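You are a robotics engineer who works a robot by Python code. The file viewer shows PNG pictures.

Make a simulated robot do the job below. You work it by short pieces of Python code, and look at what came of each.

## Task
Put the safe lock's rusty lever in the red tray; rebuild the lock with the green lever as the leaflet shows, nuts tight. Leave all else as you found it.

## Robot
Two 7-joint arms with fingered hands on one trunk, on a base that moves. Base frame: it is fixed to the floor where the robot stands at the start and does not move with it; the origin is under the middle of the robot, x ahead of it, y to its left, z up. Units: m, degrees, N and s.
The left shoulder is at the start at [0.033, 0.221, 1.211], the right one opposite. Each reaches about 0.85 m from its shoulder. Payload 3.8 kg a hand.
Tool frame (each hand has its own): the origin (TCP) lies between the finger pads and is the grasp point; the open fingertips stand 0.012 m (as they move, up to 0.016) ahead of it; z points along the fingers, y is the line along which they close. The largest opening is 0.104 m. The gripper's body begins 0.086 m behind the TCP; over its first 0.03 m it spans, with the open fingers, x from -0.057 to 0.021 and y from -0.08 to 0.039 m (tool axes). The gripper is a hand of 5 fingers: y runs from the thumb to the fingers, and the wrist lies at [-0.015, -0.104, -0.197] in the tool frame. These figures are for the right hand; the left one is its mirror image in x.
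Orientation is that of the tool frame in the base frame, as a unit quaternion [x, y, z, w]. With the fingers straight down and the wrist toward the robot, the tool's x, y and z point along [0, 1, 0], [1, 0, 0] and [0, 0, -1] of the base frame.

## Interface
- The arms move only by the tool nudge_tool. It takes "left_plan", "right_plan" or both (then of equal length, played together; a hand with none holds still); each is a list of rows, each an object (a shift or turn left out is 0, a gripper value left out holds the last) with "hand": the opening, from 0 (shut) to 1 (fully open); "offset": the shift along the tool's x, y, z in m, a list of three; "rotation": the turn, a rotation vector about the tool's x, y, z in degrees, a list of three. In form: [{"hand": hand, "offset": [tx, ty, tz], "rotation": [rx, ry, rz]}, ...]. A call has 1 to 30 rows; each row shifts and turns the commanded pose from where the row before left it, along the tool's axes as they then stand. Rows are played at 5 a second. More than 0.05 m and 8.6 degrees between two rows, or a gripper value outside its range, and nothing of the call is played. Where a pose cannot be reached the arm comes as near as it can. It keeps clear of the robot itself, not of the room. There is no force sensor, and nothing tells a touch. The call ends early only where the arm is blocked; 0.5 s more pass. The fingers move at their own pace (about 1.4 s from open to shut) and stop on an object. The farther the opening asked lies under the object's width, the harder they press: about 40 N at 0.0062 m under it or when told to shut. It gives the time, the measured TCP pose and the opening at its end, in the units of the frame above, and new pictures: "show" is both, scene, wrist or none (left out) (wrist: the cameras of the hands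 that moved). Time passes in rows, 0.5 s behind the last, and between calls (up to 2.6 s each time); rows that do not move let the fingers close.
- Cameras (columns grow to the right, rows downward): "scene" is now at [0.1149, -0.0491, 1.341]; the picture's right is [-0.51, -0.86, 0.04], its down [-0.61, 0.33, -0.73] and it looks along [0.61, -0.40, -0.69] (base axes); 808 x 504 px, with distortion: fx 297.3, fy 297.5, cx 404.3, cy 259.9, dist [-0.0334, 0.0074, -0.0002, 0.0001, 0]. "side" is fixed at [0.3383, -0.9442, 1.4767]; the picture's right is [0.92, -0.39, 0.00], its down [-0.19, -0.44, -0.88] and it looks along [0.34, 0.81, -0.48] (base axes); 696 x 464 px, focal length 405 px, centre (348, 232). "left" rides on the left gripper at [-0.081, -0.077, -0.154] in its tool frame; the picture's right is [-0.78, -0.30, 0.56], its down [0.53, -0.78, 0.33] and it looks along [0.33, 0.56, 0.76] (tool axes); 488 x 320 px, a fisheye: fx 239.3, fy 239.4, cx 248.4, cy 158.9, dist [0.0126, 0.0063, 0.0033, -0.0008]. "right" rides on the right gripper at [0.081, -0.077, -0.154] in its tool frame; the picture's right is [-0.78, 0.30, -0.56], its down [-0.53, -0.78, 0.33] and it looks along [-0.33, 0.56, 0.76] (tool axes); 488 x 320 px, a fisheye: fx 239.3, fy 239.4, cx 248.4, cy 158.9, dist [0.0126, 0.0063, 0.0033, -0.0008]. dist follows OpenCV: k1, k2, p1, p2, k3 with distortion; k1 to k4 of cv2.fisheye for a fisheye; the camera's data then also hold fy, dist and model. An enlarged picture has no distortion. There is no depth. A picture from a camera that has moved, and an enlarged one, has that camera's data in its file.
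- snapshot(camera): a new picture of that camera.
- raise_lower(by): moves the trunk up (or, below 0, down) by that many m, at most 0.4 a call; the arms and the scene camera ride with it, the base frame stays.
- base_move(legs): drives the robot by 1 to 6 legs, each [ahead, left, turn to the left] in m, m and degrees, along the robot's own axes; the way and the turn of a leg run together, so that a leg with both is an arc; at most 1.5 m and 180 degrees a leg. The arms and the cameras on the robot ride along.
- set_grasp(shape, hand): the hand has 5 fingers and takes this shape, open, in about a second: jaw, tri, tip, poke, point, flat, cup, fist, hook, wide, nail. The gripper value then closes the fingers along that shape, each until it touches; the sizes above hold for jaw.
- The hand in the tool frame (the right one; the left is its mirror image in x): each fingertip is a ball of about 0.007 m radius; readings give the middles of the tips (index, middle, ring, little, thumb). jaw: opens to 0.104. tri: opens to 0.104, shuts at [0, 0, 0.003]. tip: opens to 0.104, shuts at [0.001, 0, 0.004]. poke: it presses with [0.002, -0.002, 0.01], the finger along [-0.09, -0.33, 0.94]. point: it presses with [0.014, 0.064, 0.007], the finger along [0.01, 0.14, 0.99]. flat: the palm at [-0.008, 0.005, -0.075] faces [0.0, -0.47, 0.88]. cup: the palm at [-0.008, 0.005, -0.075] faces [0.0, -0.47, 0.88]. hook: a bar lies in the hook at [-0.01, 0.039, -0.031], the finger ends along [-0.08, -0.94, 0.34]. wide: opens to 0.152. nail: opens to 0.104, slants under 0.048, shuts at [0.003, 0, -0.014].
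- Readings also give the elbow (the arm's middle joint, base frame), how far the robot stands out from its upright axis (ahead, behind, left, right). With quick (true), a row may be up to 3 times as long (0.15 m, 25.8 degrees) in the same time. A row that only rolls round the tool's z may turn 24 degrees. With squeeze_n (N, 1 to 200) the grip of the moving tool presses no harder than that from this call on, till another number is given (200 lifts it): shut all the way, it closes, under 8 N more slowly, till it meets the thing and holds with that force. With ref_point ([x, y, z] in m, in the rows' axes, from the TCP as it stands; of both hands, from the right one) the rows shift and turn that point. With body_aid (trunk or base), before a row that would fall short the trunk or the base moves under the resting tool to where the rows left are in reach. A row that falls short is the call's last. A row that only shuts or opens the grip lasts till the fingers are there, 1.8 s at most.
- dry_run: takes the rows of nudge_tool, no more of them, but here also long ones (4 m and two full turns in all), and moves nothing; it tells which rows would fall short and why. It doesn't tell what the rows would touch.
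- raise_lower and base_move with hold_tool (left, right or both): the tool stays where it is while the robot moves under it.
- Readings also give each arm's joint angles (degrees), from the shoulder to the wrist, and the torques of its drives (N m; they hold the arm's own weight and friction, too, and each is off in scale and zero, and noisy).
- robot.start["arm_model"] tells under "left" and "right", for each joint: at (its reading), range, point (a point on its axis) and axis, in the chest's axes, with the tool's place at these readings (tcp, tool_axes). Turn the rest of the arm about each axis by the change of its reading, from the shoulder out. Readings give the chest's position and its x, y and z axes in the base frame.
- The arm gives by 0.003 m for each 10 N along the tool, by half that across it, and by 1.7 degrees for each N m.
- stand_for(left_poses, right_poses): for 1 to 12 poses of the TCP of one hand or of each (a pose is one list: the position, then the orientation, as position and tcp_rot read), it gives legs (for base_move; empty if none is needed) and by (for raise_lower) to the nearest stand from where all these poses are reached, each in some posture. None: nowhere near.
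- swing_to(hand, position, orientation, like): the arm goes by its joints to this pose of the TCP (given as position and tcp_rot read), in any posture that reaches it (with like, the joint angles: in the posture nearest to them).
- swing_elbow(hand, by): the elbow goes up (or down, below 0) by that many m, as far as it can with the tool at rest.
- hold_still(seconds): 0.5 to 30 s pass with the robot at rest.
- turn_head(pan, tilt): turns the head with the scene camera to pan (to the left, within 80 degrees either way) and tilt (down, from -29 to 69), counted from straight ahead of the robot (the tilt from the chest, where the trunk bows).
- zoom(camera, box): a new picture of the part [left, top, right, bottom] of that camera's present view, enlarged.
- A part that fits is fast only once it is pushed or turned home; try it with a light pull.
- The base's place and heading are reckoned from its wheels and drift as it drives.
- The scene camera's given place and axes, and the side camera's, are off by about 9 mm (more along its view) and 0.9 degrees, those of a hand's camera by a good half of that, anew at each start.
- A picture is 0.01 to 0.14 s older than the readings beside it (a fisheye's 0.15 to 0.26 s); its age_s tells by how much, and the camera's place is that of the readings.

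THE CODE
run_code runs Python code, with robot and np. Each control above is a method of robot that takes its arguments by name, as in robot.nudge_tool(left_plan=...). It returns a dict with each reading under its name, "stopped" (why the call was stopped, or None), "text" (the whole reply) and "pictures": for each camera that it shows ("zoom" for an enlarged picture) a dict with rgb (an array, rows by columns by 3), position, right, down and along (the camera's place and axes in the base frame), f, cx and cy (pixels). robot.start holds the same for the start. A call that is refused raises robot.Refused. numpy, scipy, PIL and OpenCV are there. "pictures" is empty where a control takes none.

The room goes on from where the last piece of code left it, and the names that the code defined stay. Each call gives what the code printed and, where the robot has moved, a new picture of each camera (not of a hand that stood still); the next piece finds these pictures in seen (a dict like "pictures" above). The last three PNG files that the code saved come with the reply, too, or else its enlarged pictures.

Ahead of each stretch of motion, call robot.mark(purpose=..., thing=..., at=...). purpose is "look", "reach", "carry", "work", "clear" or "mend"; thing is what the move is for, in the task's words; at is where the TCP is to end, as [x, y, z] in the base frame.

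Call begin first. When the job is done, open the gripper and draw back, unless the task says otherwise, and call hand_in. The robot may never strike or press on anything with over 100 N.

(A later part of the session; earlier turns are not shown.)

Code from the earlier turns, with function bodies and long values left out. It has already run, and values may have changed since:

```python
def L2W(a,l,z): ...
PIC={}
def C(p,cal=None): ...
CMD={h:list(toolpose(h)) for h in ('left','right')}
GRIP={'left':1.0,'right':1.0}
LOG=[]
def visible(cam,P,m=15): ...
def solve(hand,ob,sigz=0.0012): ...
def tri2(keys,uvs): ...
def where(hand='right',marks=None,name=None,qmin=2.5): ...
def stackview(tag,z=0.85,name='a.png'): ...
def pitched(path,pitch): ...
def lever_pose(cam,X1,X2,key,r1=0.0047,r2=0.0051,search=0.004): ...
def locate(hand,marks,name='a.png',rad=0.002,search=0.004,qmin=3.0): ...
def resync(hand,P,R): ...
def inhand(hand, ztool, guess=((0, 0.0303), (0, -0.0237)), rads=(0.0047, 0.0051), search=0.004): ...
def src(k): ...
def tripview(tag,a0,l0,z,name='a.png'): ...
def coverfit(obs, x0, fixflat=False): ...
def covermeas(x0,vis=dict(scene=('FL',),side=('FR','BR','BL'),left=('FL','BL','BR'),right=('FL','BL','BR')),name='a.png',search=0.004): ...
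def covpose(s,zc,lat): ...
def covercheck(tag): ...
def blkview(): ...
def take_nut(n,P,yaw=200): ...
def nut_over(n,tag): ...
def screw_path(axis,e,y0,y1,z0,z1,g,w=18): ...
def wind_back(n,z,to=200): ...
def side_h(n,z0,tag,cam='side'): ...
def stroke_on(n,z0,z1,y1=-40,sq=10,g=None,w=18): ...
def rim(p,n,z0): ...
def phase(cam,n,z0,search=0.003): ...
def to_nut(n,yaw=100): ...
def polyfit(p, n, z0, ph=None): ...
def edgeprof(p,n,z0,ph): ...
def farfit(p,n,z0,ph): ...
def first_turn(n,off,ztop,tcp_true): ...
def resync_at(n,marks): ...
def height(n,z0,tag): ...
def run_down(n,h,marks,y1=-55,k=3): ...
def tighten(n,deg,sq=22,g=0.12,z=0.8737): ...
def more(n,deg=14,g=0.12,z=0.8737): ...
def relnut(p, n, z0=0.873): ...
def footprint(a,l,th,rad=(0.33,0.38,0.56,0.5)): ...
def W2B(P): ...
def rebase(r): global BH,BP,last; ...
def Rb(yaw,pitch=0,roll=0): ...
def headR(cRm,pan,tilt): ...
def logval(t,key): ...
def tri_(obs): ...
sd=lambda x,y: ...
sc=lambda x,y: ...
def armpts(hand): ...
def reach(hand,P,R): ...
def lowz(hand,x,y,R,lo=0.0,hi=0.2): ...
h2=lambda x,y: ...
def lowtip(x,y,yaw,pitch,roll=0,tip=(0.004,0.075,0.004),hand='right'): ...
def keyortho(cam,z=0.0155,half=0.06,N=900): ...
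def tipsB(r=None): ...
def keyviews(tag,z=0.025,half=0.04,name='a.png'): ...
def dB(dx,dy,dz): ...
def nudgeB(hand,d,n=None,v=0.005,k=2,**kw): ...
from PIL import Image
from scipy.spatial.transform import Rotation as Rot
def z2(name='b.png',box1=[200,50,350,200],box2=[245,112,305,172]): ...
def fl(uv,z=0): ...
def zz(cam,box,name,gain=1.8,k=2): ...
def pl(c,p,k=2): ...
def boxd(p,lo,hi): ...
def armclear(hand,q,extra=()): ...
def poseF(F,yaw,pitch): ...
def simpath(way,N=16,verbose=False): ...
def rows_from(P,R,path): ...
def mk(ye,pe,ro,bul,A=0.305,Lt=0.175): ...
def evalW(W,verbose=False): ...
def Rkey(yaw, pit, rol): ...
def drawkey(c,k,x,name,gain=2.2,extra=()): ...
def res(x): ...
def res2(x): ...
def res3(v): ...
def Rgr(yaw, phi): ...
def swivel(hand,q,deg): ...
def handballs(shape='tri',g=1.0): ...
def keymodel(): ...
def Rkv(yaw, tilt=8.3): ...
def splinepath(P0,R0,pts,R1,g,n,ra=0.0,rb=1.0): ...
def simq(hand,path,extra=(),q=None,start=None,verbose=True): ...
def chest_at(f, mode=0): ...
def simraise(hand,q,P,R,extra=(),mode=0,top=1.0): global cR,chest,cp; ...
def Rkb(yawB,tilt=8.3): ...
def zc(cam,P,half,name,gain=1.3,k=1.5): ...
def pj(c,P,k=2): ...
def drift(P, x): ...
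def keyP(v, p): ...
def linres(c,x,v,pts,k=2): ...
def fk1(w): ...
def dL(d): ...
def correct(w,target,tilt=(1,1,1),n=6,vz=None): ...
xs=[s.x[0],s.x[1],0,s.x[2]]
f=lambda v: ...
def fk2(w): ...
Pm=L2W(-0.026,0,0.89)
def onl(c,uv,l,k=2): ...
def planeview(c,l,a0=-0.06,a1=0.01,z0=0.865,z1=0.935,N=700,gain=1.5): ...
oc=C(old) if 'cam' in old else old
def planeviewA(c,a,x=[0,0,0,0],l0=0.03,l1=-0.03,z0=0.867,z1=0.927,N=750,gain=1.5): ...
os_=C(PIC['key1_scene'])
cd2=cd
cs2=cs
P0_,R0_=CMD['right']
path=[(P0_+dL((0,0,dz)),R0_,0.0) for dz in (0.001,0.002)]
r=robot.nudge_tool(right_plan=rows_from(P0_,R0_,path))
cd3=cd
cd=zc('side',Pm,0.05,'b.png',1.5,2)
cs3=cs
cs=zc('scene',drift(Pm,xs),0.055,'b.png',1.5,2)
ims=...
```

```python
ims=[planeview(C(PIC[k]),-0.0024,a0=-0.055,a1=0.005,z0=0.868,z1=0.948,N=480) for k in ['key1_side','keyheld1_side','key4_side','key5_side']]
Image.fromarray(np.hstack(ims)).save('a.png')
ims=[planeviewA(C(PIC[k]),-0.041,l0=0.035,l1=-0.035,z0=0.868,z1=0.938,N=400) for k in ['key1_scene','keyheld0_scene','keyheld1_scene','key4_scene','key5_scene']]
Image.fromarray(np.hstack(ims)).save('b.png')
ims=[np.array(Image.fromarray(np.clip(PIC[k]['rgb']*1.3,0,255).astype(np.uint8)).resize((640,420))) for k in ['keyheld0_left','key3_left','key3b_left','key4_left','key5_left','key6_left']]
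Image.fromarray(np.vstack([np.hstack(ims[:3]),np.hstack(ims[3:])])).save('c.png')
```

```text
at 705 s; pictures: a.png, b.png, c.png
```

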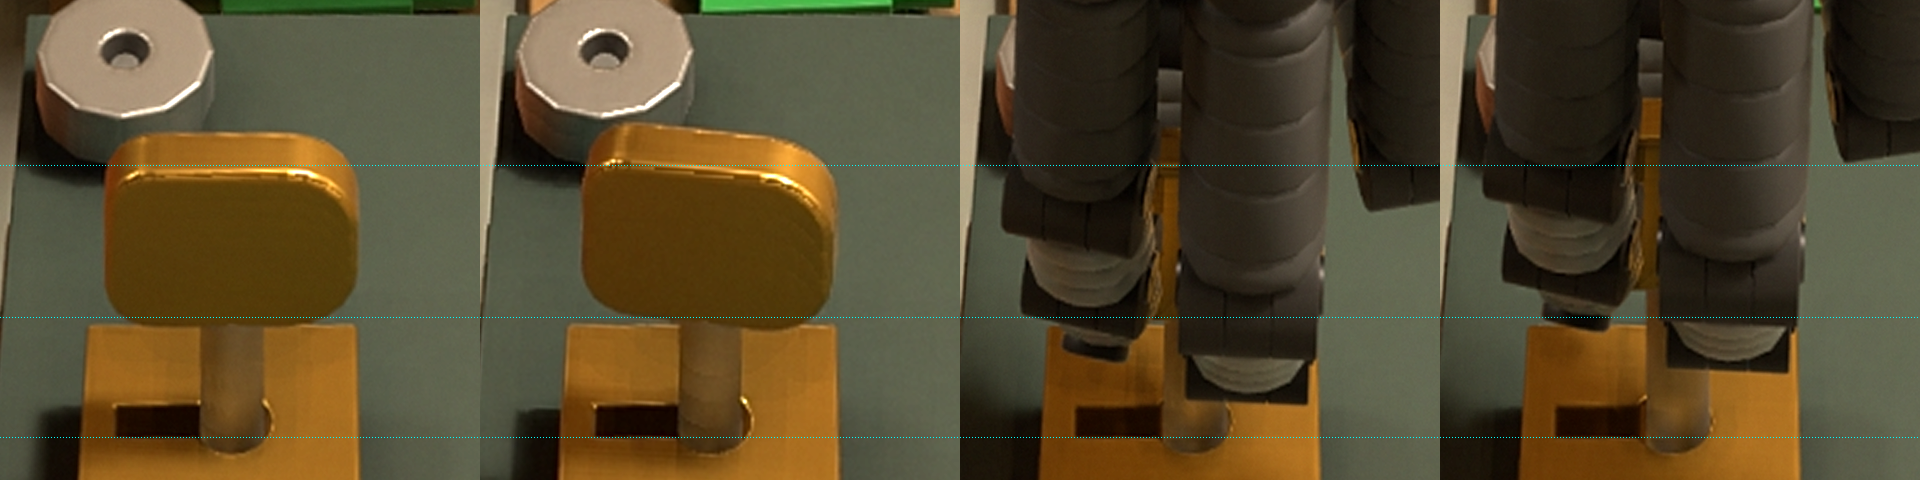

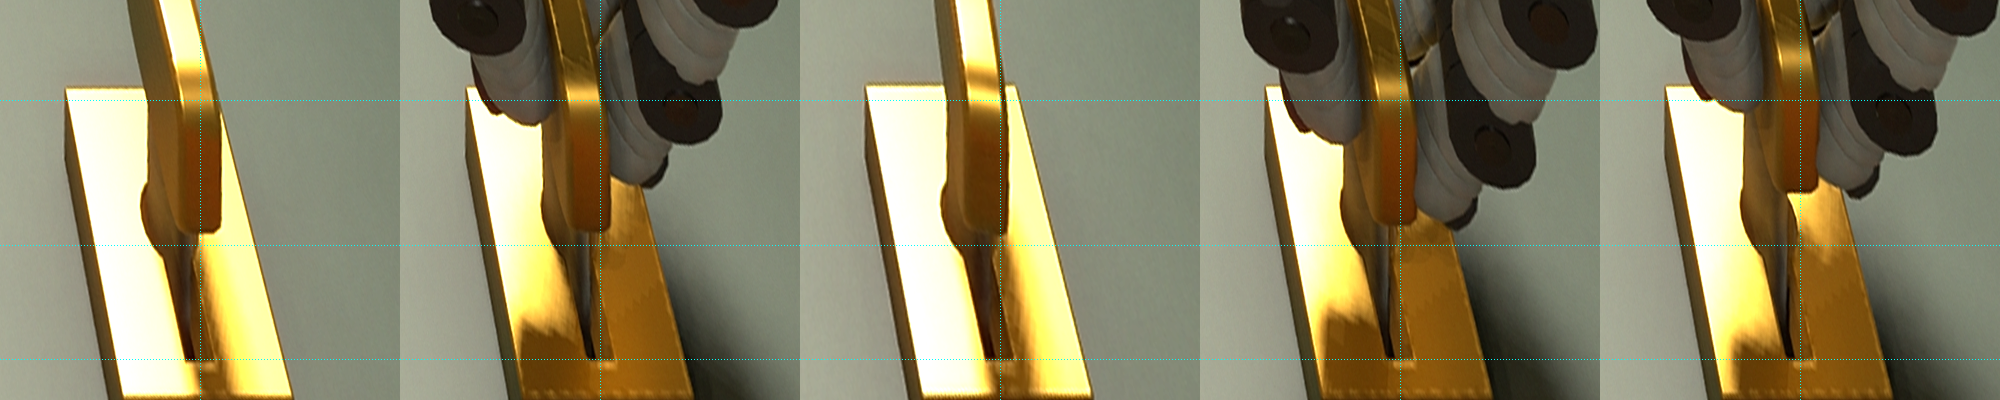

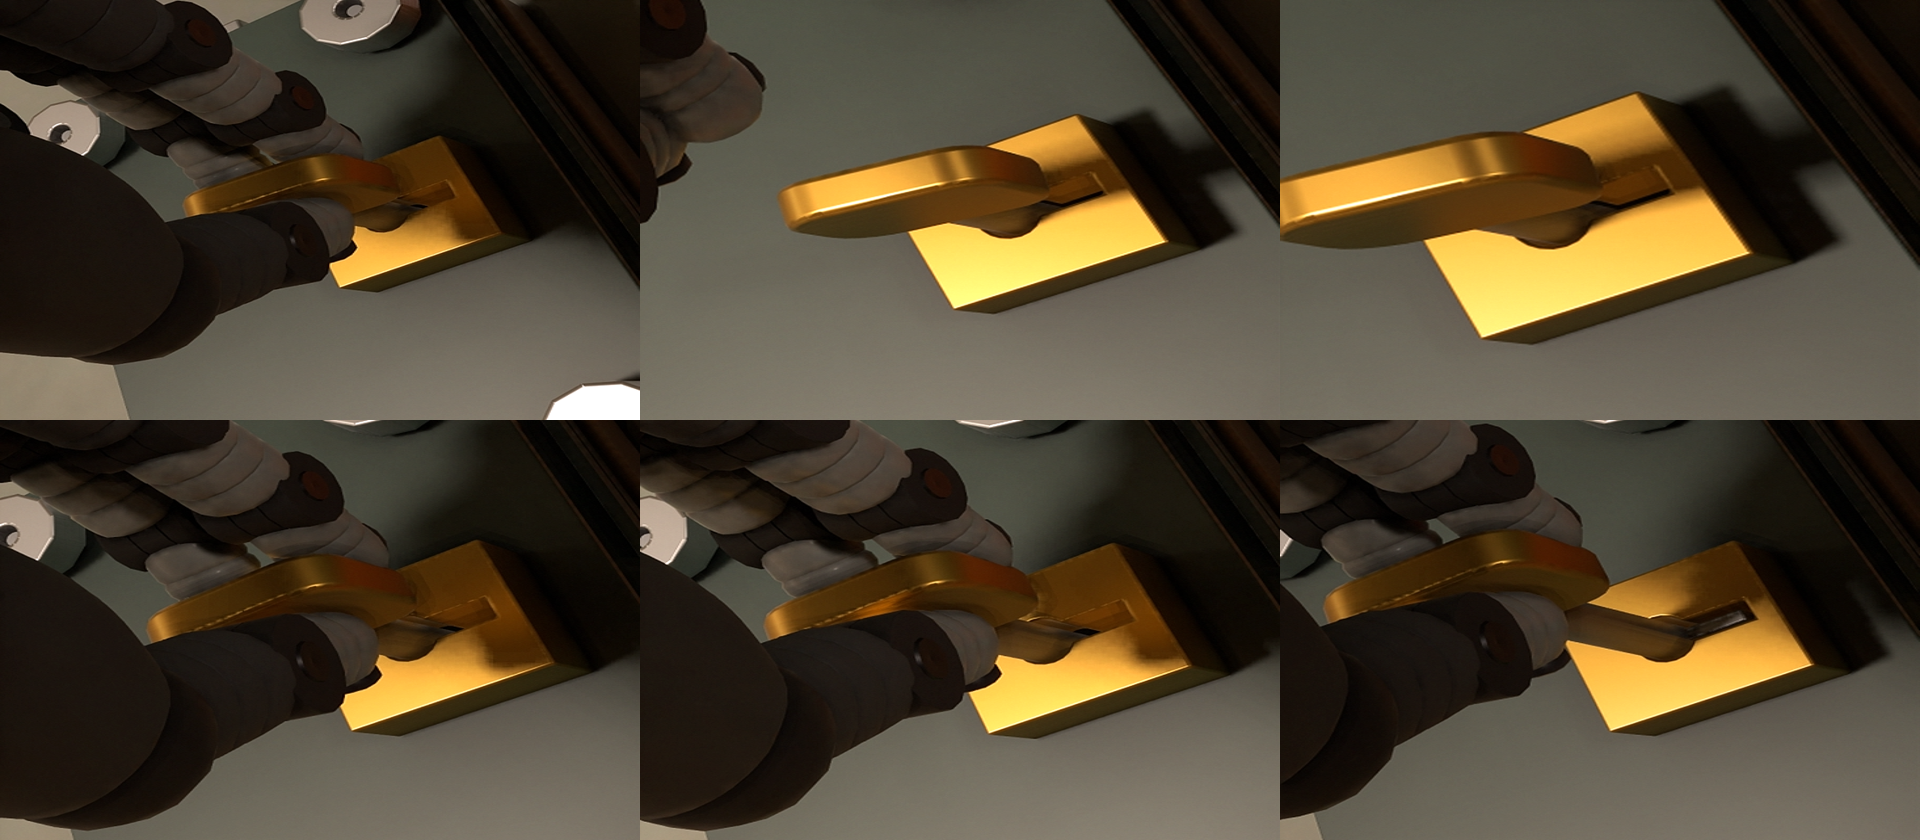

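```python
P0_,R0_=CMD['right']
seq=[(0.3,0.003),(0.7,0.007),(1,0.0105),(1,0.012),(1,0.0105),(1,0.007),(1,0.003),(1,-0.001),(1,-0.0045),(1,-0.0075),(1,-0.009),(1,-0.009)]
path=[(P0_+dL((0.0004*t,0.0002*t,dz)),R0_,0.0) for t,dz in seq]
robot.mark(purpose='work',thing='key',at=[float(x) for x in path[-1][0]])
r=robot.nudge_tool(right_plan=rows_from(P0_,R0_,path)); last=r; CMD['right']=path[-1][:2]
print(r['time'],r['stopped'],r['right_fingertips'],r['right_gripper_width'],r['right_position'],path[-1][0],r['right_joint torques'])
cd=zc('side',Pm,0.05,'b.png',1.5,2); cs=zc('scene',drift(Pm,xs),0.055,'b.png',1.5,2)
Image.fromarray(np.hstack([planeview(oc,-0.0024,N=600),planeview(cd2,-0.0024,N=600),planeview(cd,-0.0024,N=600)])).save('a.png')
Image.fromarray(np.hstack([planeviewA(cs2,-0.0398,xs),planeviewA(cs,-0.0398,xs)])).save('b.png')
```

```text
707.9 None [[0.0082, 0.0081, 0.0033], [-0.0093, 0.0081, 0.0039], [-0.0253, -0.0036, -0.0665], [-0.0376, -0.0058, -0.071], [-0.0013, -0.0086, 0.0025]] 0.0031 [0.5217, -0.4306, 0.9073] [ 0.5222 -0.431   0.9033] [2.77, 6.97, 2.82, 1.05, -0.13, -0.29, 0.12]
at 708 s; pictures: scene, right, side, a.png, b.png
```

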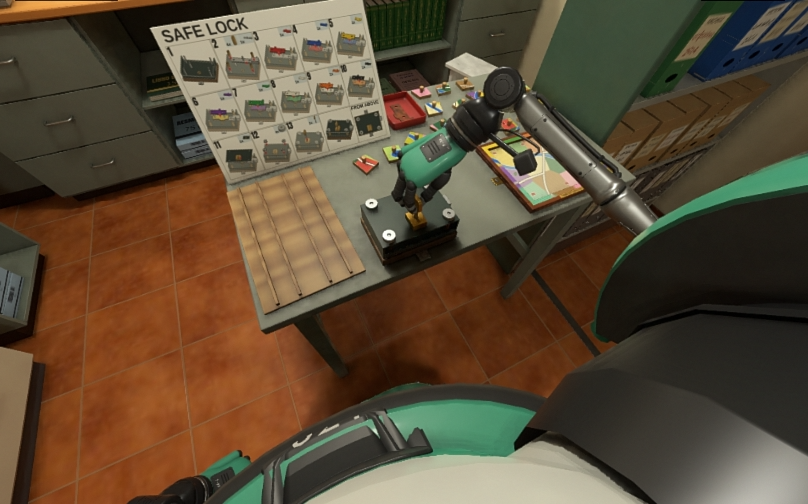

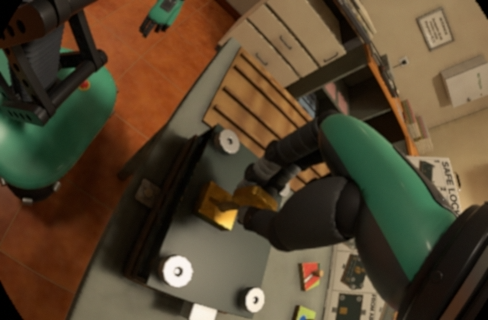

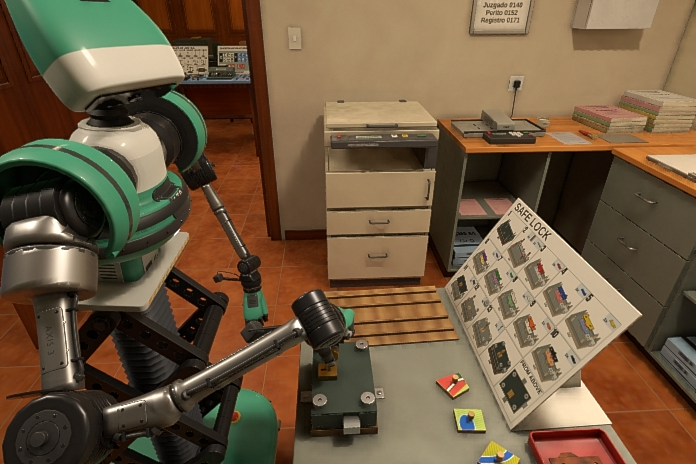

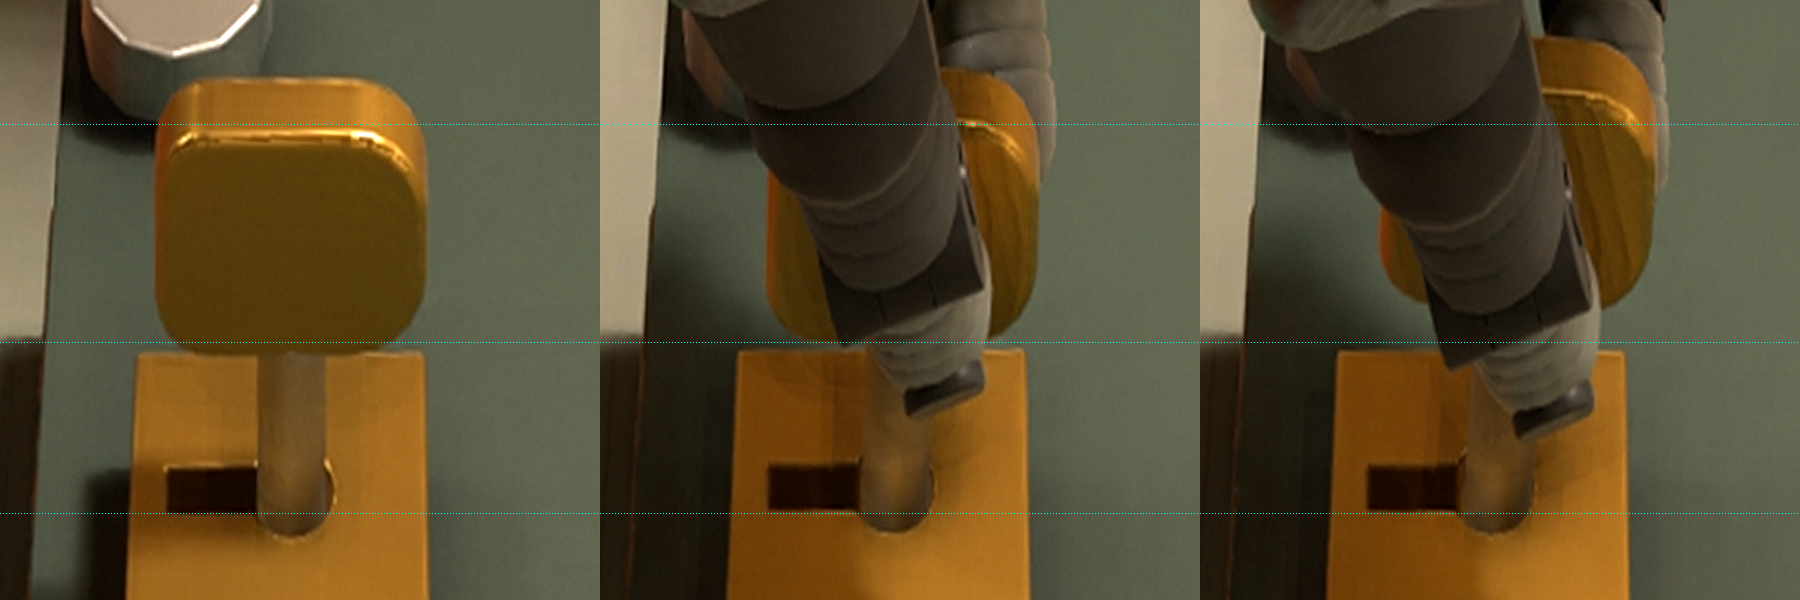

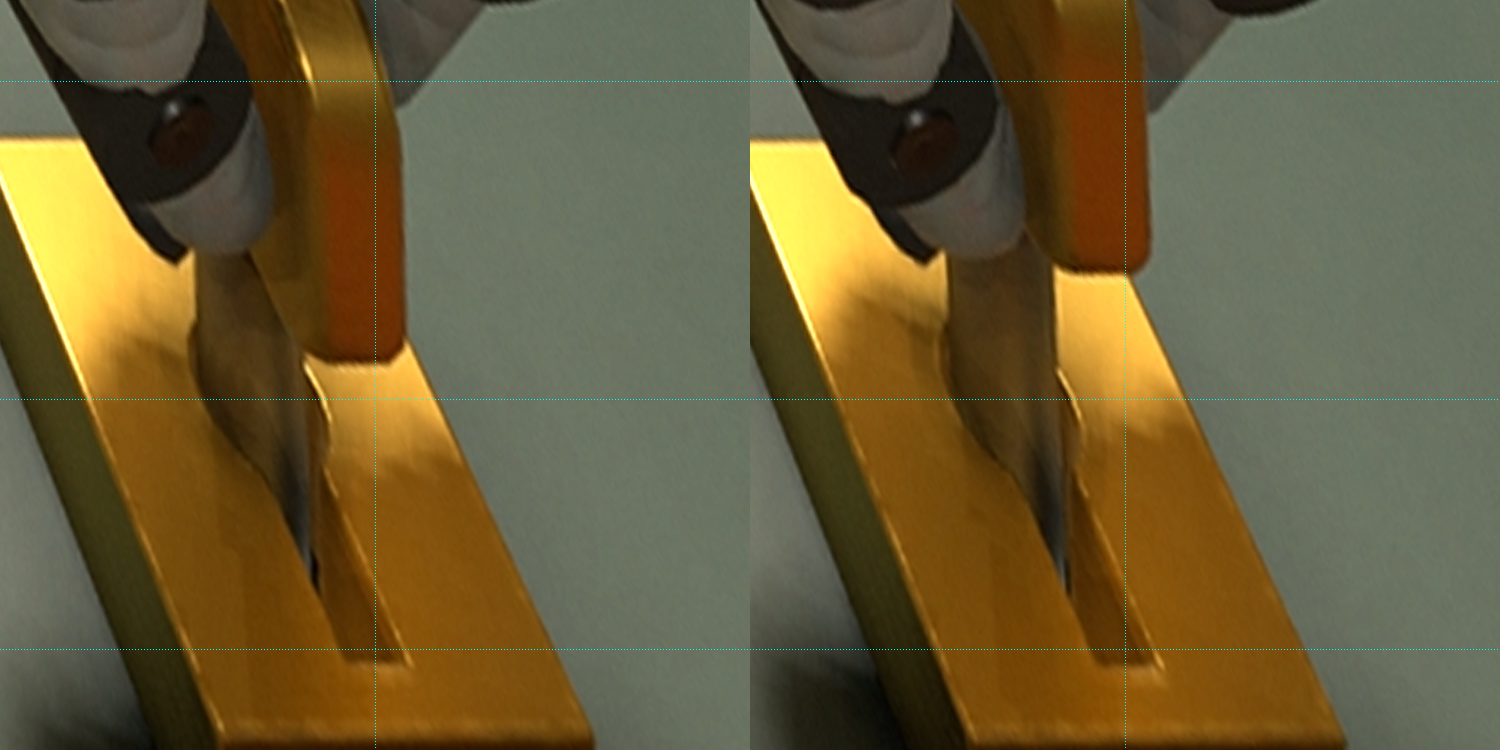

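```python
def tiltpath(P0_,R0_,piv,da,dl_,lift,n=4,shift=(0,0)):
    up=dL((np.tan(np.radians(da)),np.tan(np.radians(dl_)),1)); up/=np.linalg.norm(up); rv=np.cross(up,[0,0,1.0]); out=[]
    for k in range(1,n+1):
        tz=min(1,k/(n*0.6)); t=max(0,(k-1)/(n-1)); Rc=Rot.from_rotvec(rv*t).as_matrix()
        out.append((piv+Rc@(P0_-piv)+dL((shift[0]*t,shift[1]*t,lift*tz)),Rc@R0_,0.0))
    return out
P0_,R0_=CMD['right']; piv=drift(L2W(-0.0254,0.0005,0.870),xs)-np.array([0,0,0.004])
path=tiltpath(P0_,R0_,piv,2.3,0,0.0058,n=4)
robot.mark(purpose='mend',thing='key',at=[float(x) for x in path[-1][0]])
r=robot.nudge_tool(right_plan=rows_from(P0_,R0_,path)); last=r; CMD['right']=path[-1][:2]
print(r['time'],r['stopped'],r['right_fingertips'],r['right_gripper_width'],r['right_position'],path[-1][0],r['right_joint torques'])
cd4=cd; cs4=cs; cd=zc('side',Pm,0.05,'c.png',1.5,2); cs=zc('scene',drift(Pm,xs),0.055,'c.png',1.5,2)
Image.fromarray(np.hstack([planeview(oc,-0.0024,N=600),planeview(cd4,-0.0024,N=600),planeview(cd,-0.0024,N=600)])).save('a.png')
Image.fromarray(np.hstack([planeviewA(cs3,-0.0398,xs),planeviewA(cs,-0.0398,xs)])).save('b.png')
```

```text
709.1 None [[0.0082, 0.0081, 0.0033], [-0.0102, 0.0085, 0.0041], [-0.0253, -0.0036, -0.0665], [-0.0376, -0.0058, -0.071], [-0.0001, -0.0091, 0.003]] 0.0029 [0.5182, -0.4297, 0.9087] [ 0.5208 -0.4305  0.9093] [6.0, 8.01, 6.22, 2.89, 0.76, 0.75, 0.14]
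at 709 s; pictures: scene, side, c.png, a.png, b.png
```

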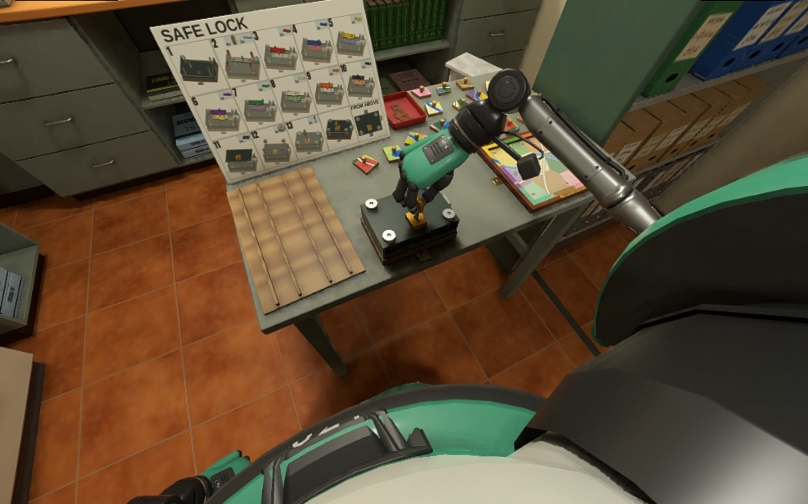

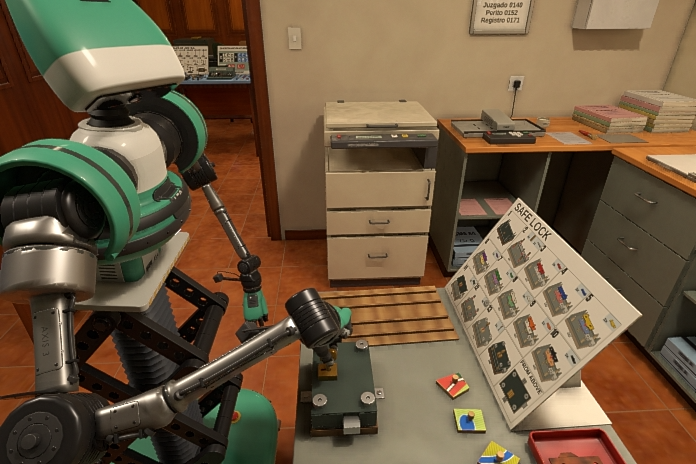

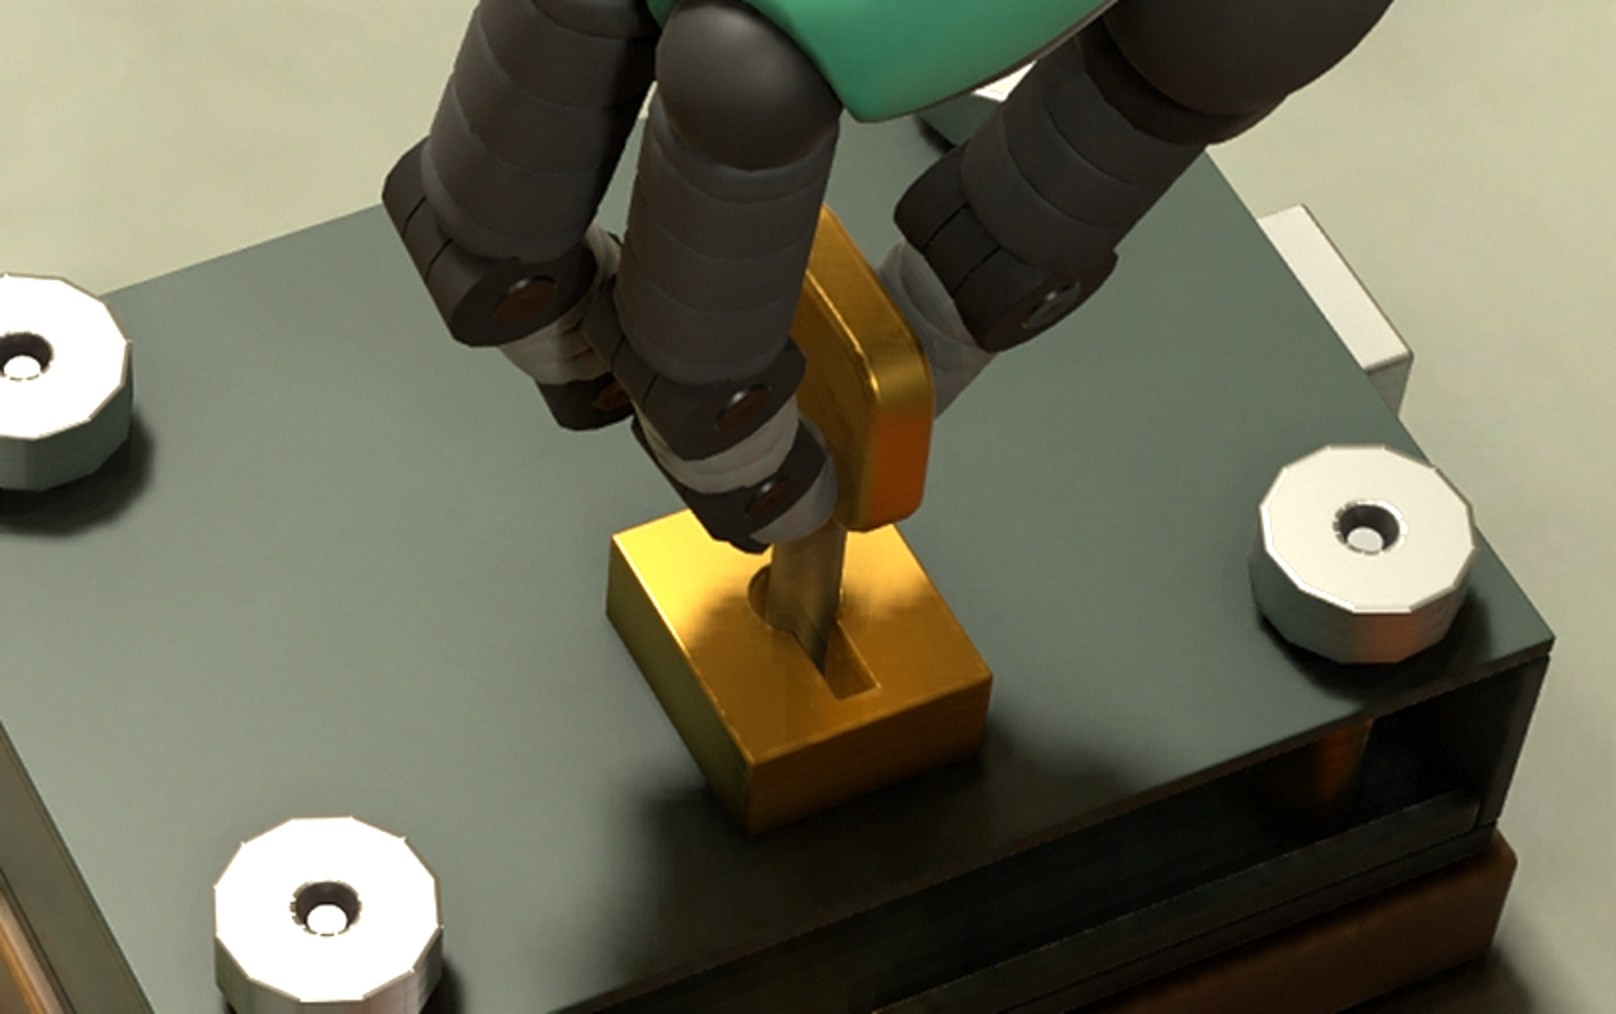

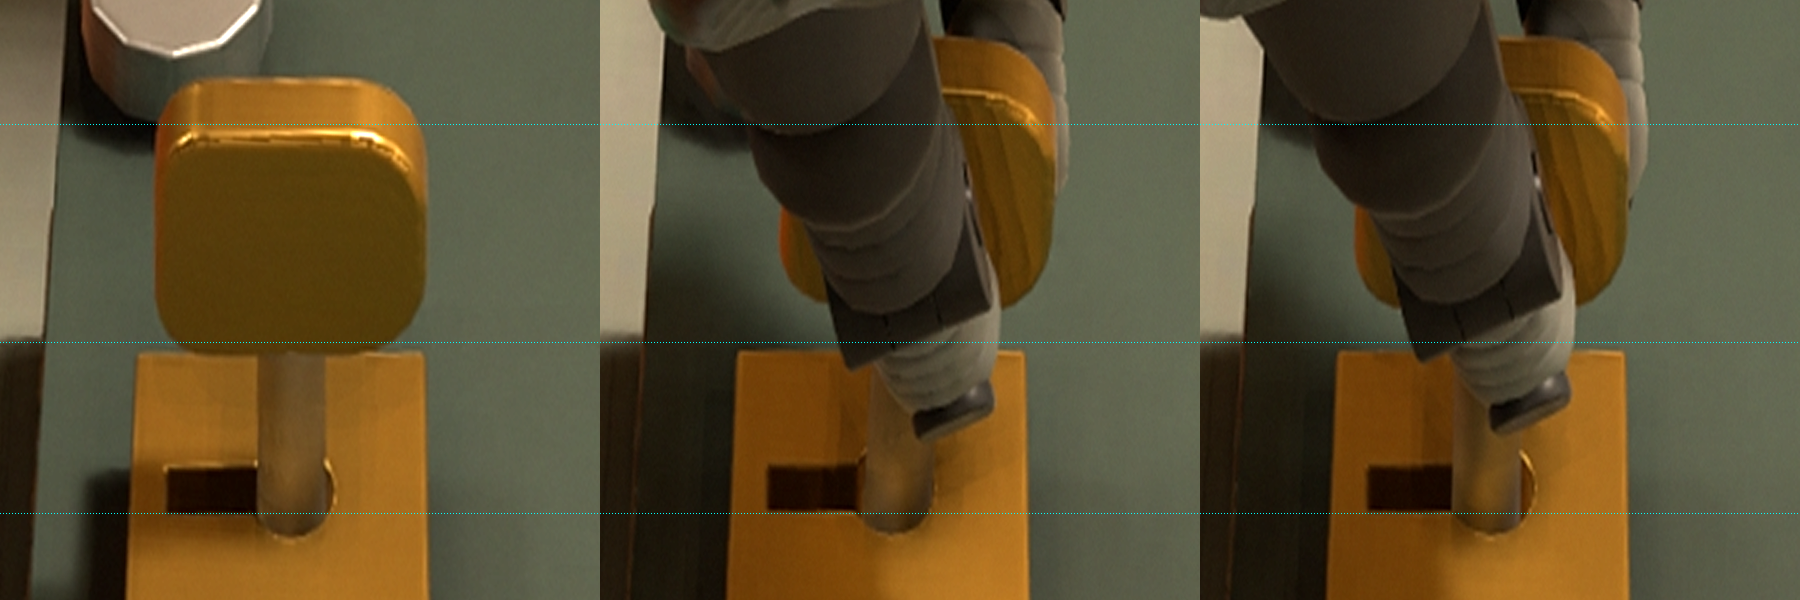

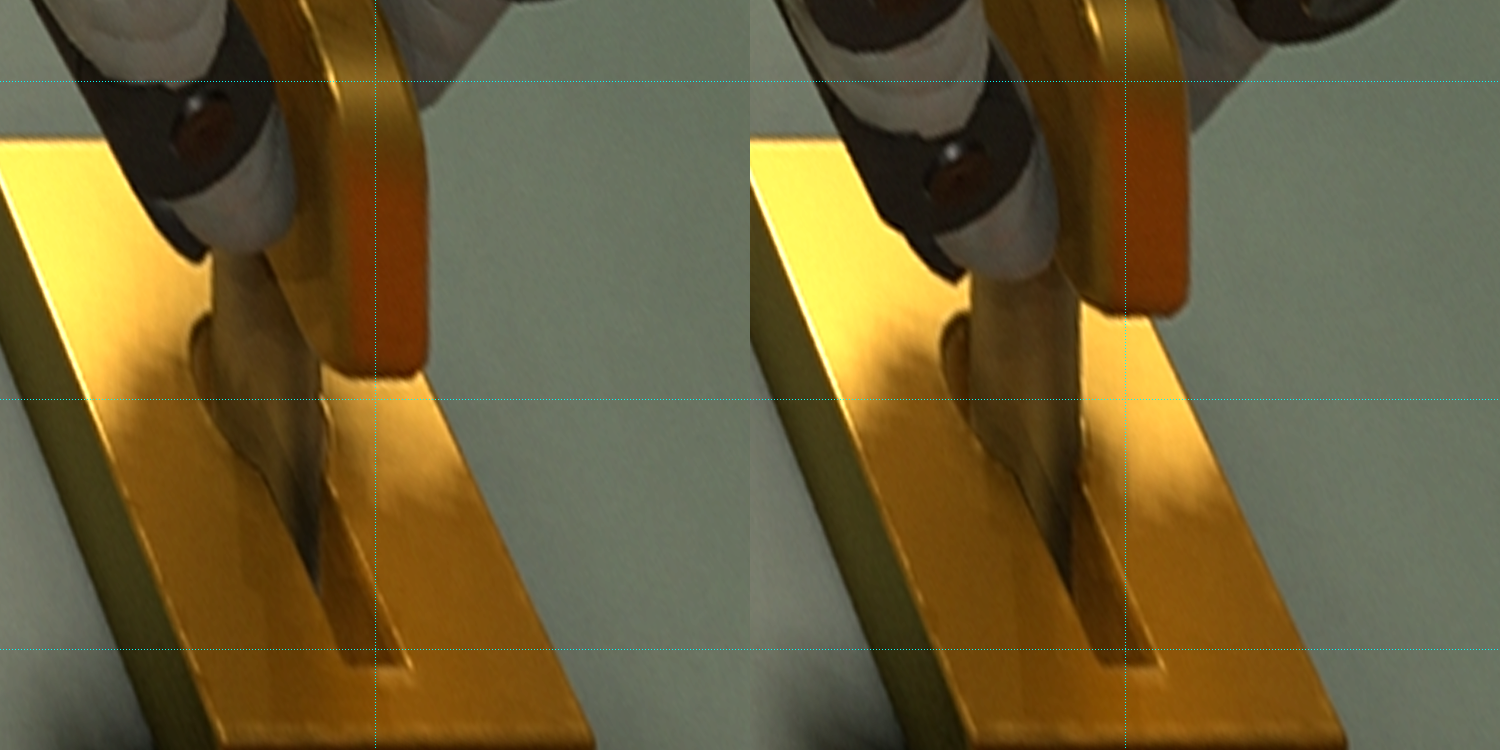

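```python
P0_,R0_=CMD['right']; piv=drift(L2W(-0.026,0,0.914),xs)
path=tiltpath(P0_,R0_,piv,1.2,0,0.0,n=3)[1:]
Pn,Rn,_=path[-1]
path+=[(Pn-np.array([0,0,dz]),Rn,0.0) for dz in (0.001,0.0025,0.004,0.0048)]
robot.mark(purpose='work',thing='key',at=[float(x) for x in path[-1][0]])
r=robot.nudge_tool(right_plan=rows_from(P0_,R0_,path)); last=r; CMD['right']=path[-1][:2]
print(r['time'],r['stopped'],r['right_fingertips'],r['right_gripper_width'],r['right_position'],path[-1][0],r['right_joint torques'])
cd5=cd; cs5=cs; cd=zc('side',Pm,0.05,'c.png',1.5,2); cs=zc('scene',drift(Pm,xs),0.055,'c.png',1.5,2)
Image.fromarray(np.hstack([planeview(oc,-0.0024,N=600),planeview(cd5,-0.0024,N=600),planeview(cd,-0.0024,N=600)])).save('a.png')
Image.fromarray(np.hstack([planeviewA(cs3,-0.0398,xs),planeviewA(cs,-0.0398,xs)])).save('b.png')
```

```text
710.6 None [[0.0101, 0.0085, 0.0038], [-0.0102, 0.0085, 0.0041], [-0.0253, -0.0036, -0.0665], [-0.0376, -0.0058, -0.071], [-0.0001, -0.0091, 0.003]] 0.0028 [0.5189, -0.4309, 0.9039] [ 0.5209 -0.4306  0.9046] [5.99, 7.92, 5.77, 3.07, 0.92, 0.68, 0.11]
at 711 s; pictures: scene, right, side, c.png, a.png, b.png
```

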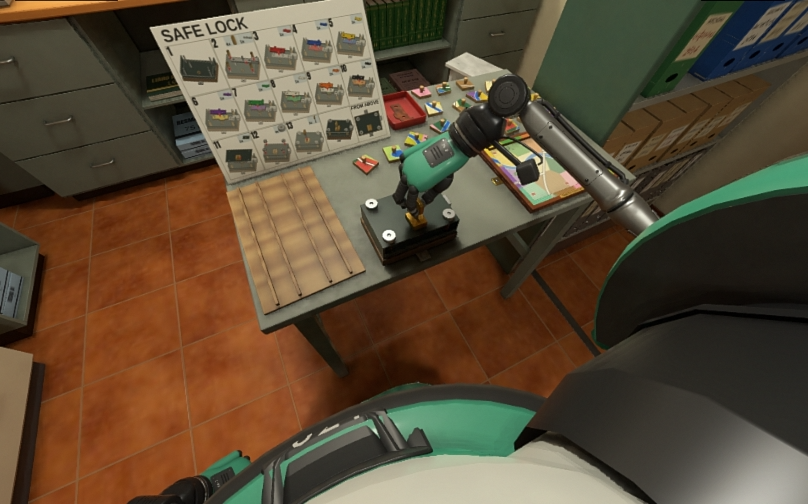

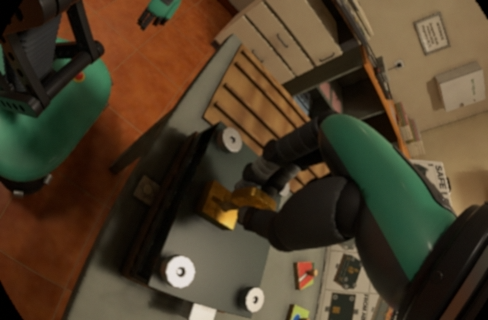

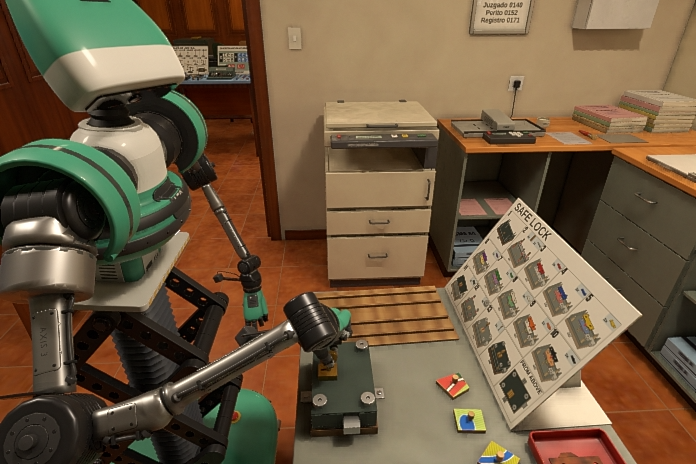

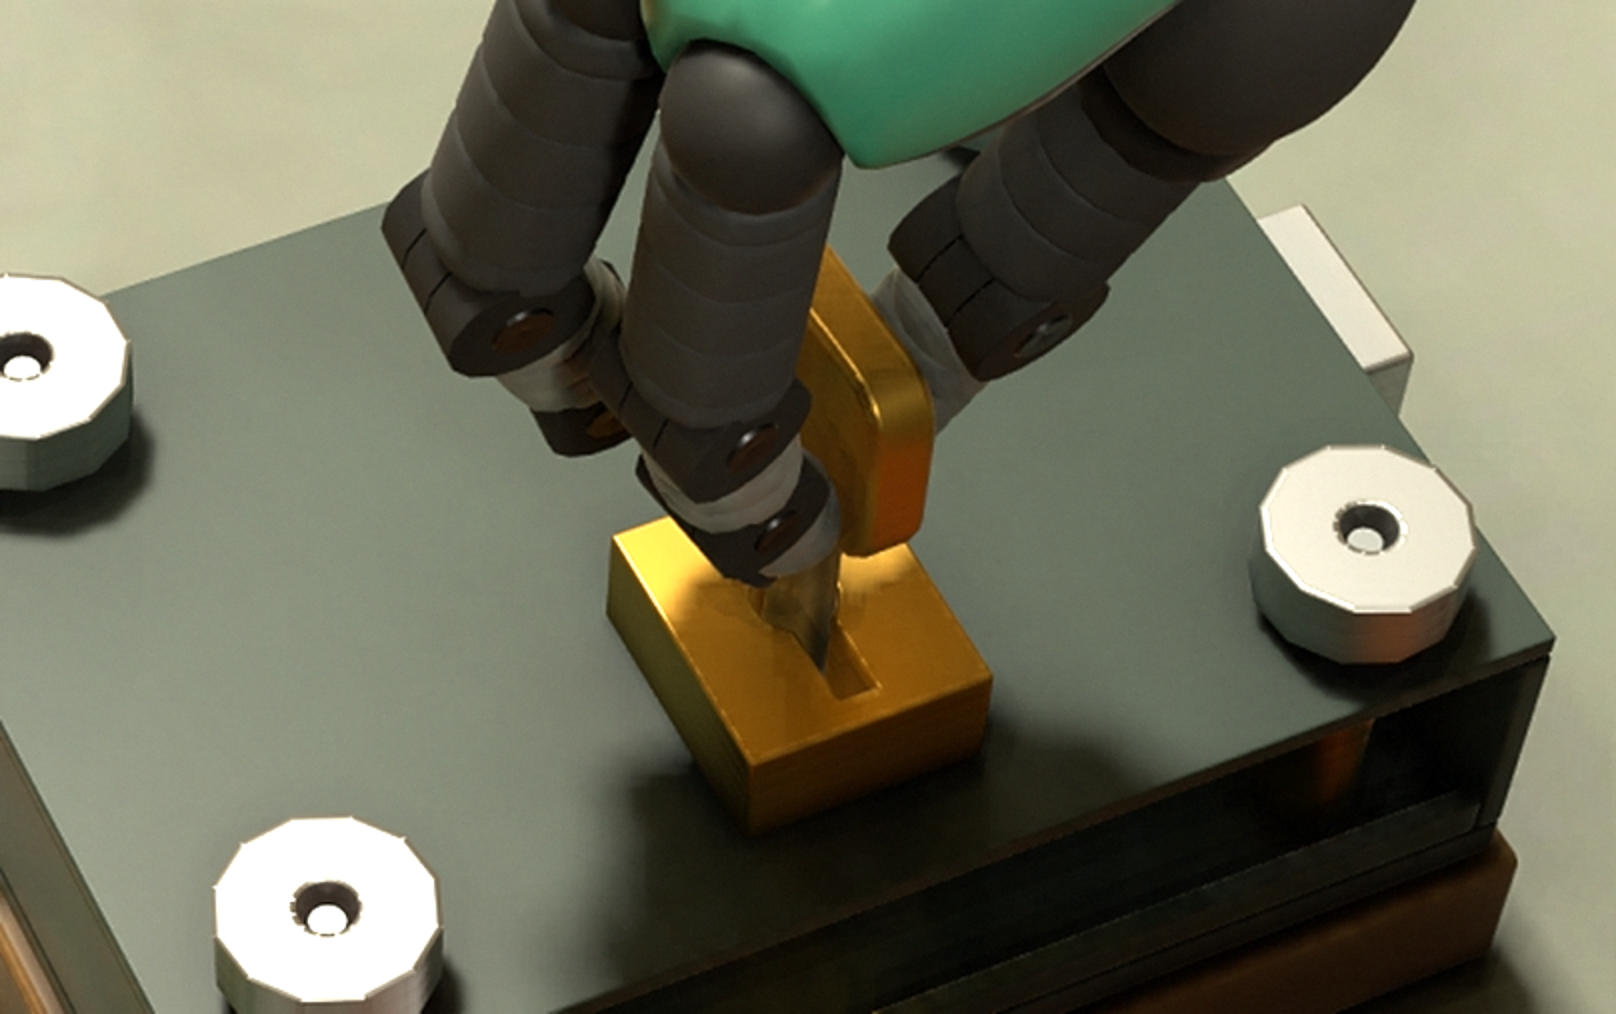

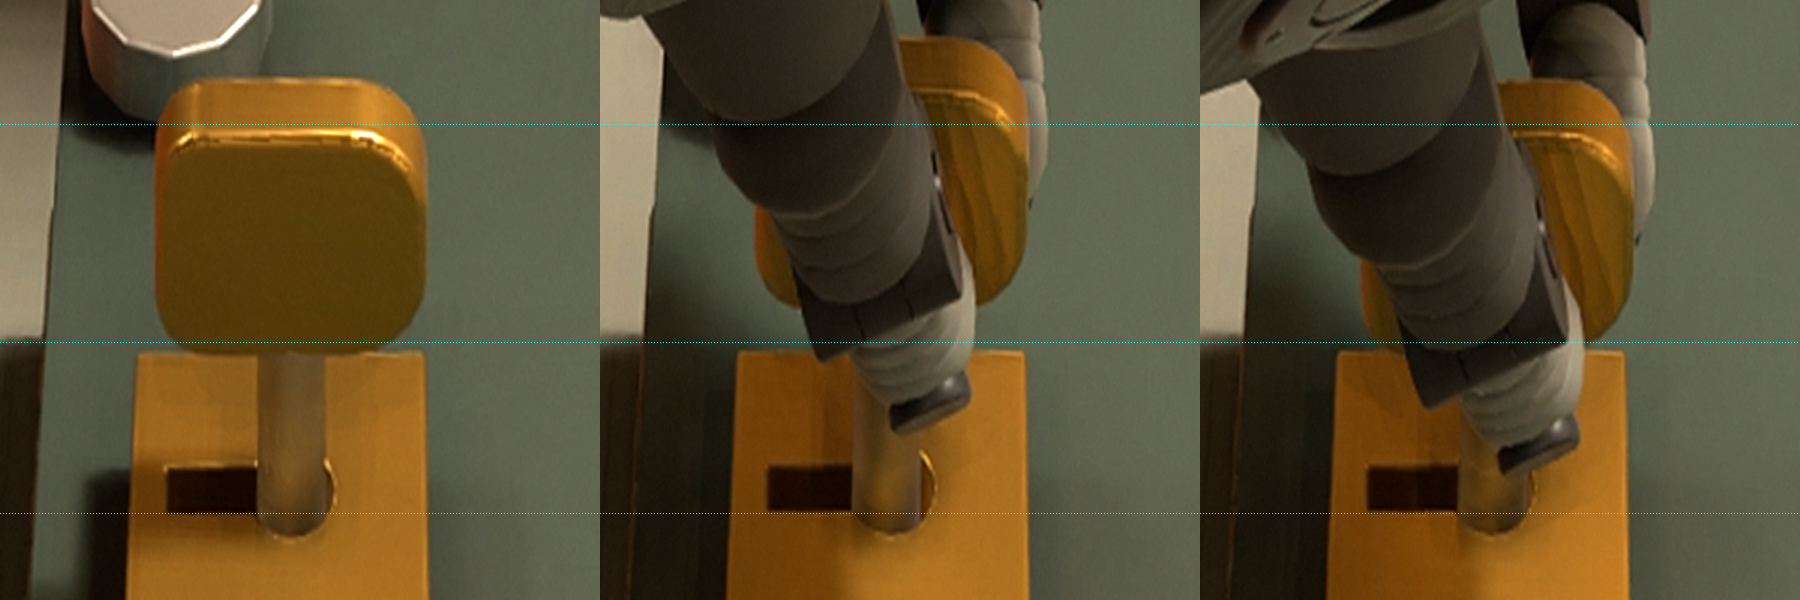

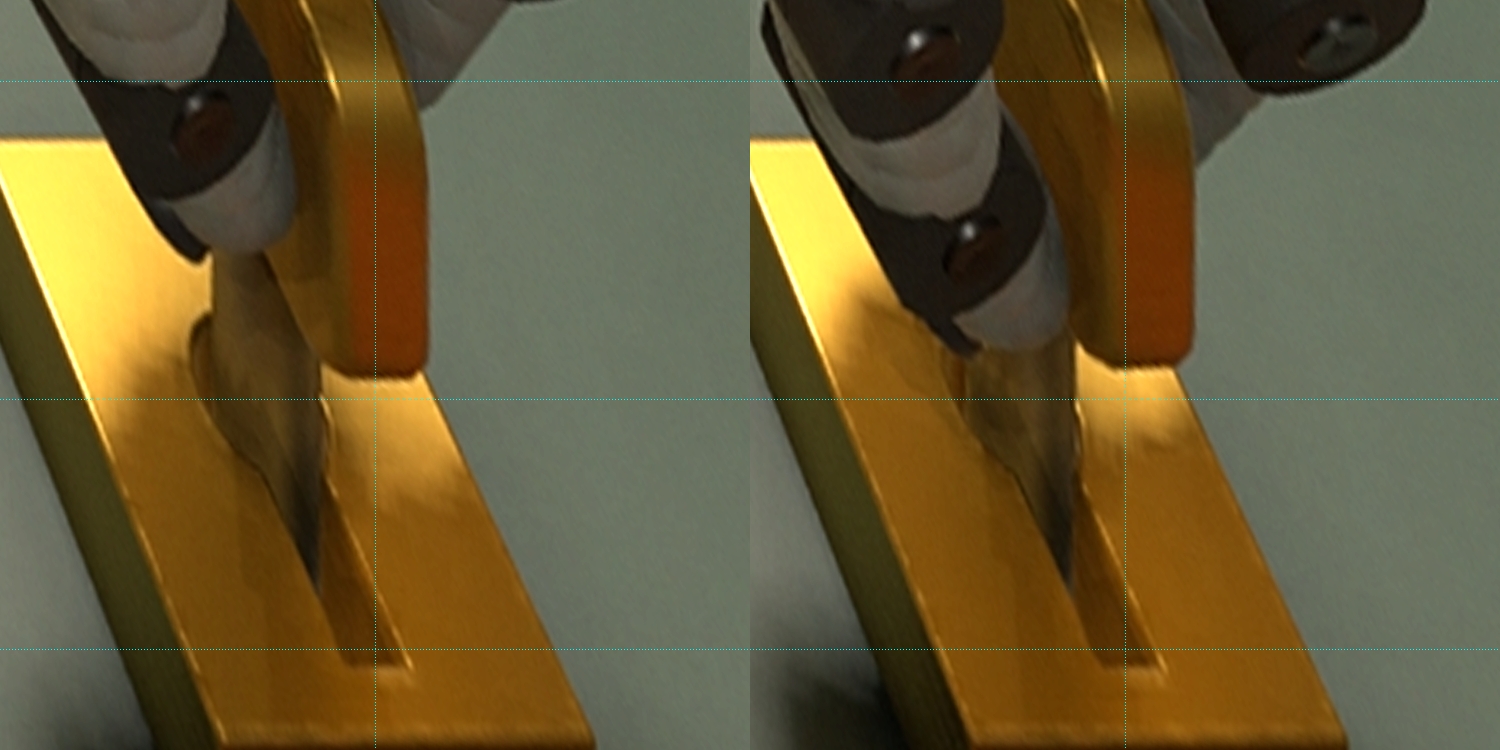

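```python
P0_,R0_=CMD['right']
path=[(P0_-np.array([0,0,dz]),R0_,0.0) for dz in (0.0015,0.003,0.0042,0.0042,0.0028,0.0016)]
robot.mark(purpose='work',thing='key',at=[float(x) for x in path[2][0]])
r=robot.nudge_tool(right_plan=rows_from(P0_,R0_,path)); last=r; CMD['right']=path[-1][:2]
print(r['time'],r['stopped'],r['right_fingertips'],r['right_gripper_width'],r['right_position'],path[-1][0],r['right_joint torques'])
cd6=zc('side',Pm,0.05,'c.png',1.5,2)
P0_,R0_=CMD['right']
path=[(P0_,R0_,0.25)]+[(P0_+dL((0,dl_,dz)),R0_,g) for dl_,dz,g in ((0,0.004,0.35),(0,0.015,0.45),(0,0.035,0.55),(-0.003,0.06,0.7),(-0.01,0.085,0.85),(-0.018,0.10,1.0),(-0.022,0.107,1.0))]
robot.mark(purpose='clear',thing='key',at=[float(x) for x in path[-1][0]])
r=robot.nudge_tool(right_plan=rows_from(P0_,R0_,path)); last=r; CMD['right']=path[-1][:2]; GRIP['right']=1.0
print(r['time'],r['stopped'],r['right_gripper_width'],r['right_position'])
cd=zc('side',Pm,0.05,'c.png',1.5,2); cs=zc('scene',drift(L2W(-0.01,0,0.87),xs),0.075,'c.png',1.5,2)
Image.fromarray(np.hstack([planeview(oc,-0.0024,N=600),planeview(cd6,-0.0024,N=600),planeview(cd,-0.0024,N=600)])).save('a.png')
Image.fromarray(np.hstack([planeviewA(os_,-0.0410),planeviewA(cs,-0.0410,xs)])).save('b.png')
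```

```text
712.2 None [[0.0091, 0.0073, 0.0042], [-0.0102, 0.0085, 0.0041], [-0.0253, -0.0036, -0.0665], [-0.0376, -0.0058, -0.071], [-0.0001, -0.0091, 0.003]] 0.0029 [0.5202, -0.431, 0.9039] [ 0.5209 -0.4306  0.903 ] [5.82, 6.94, 4.71, 2.63, 0.69, 0.48, 0.09]
715.3 None 0.0969 [0.5139, -0.4497, 1.0095]
at 718 s; pictures: scene, right, side, c.png, a.png, b.png
```

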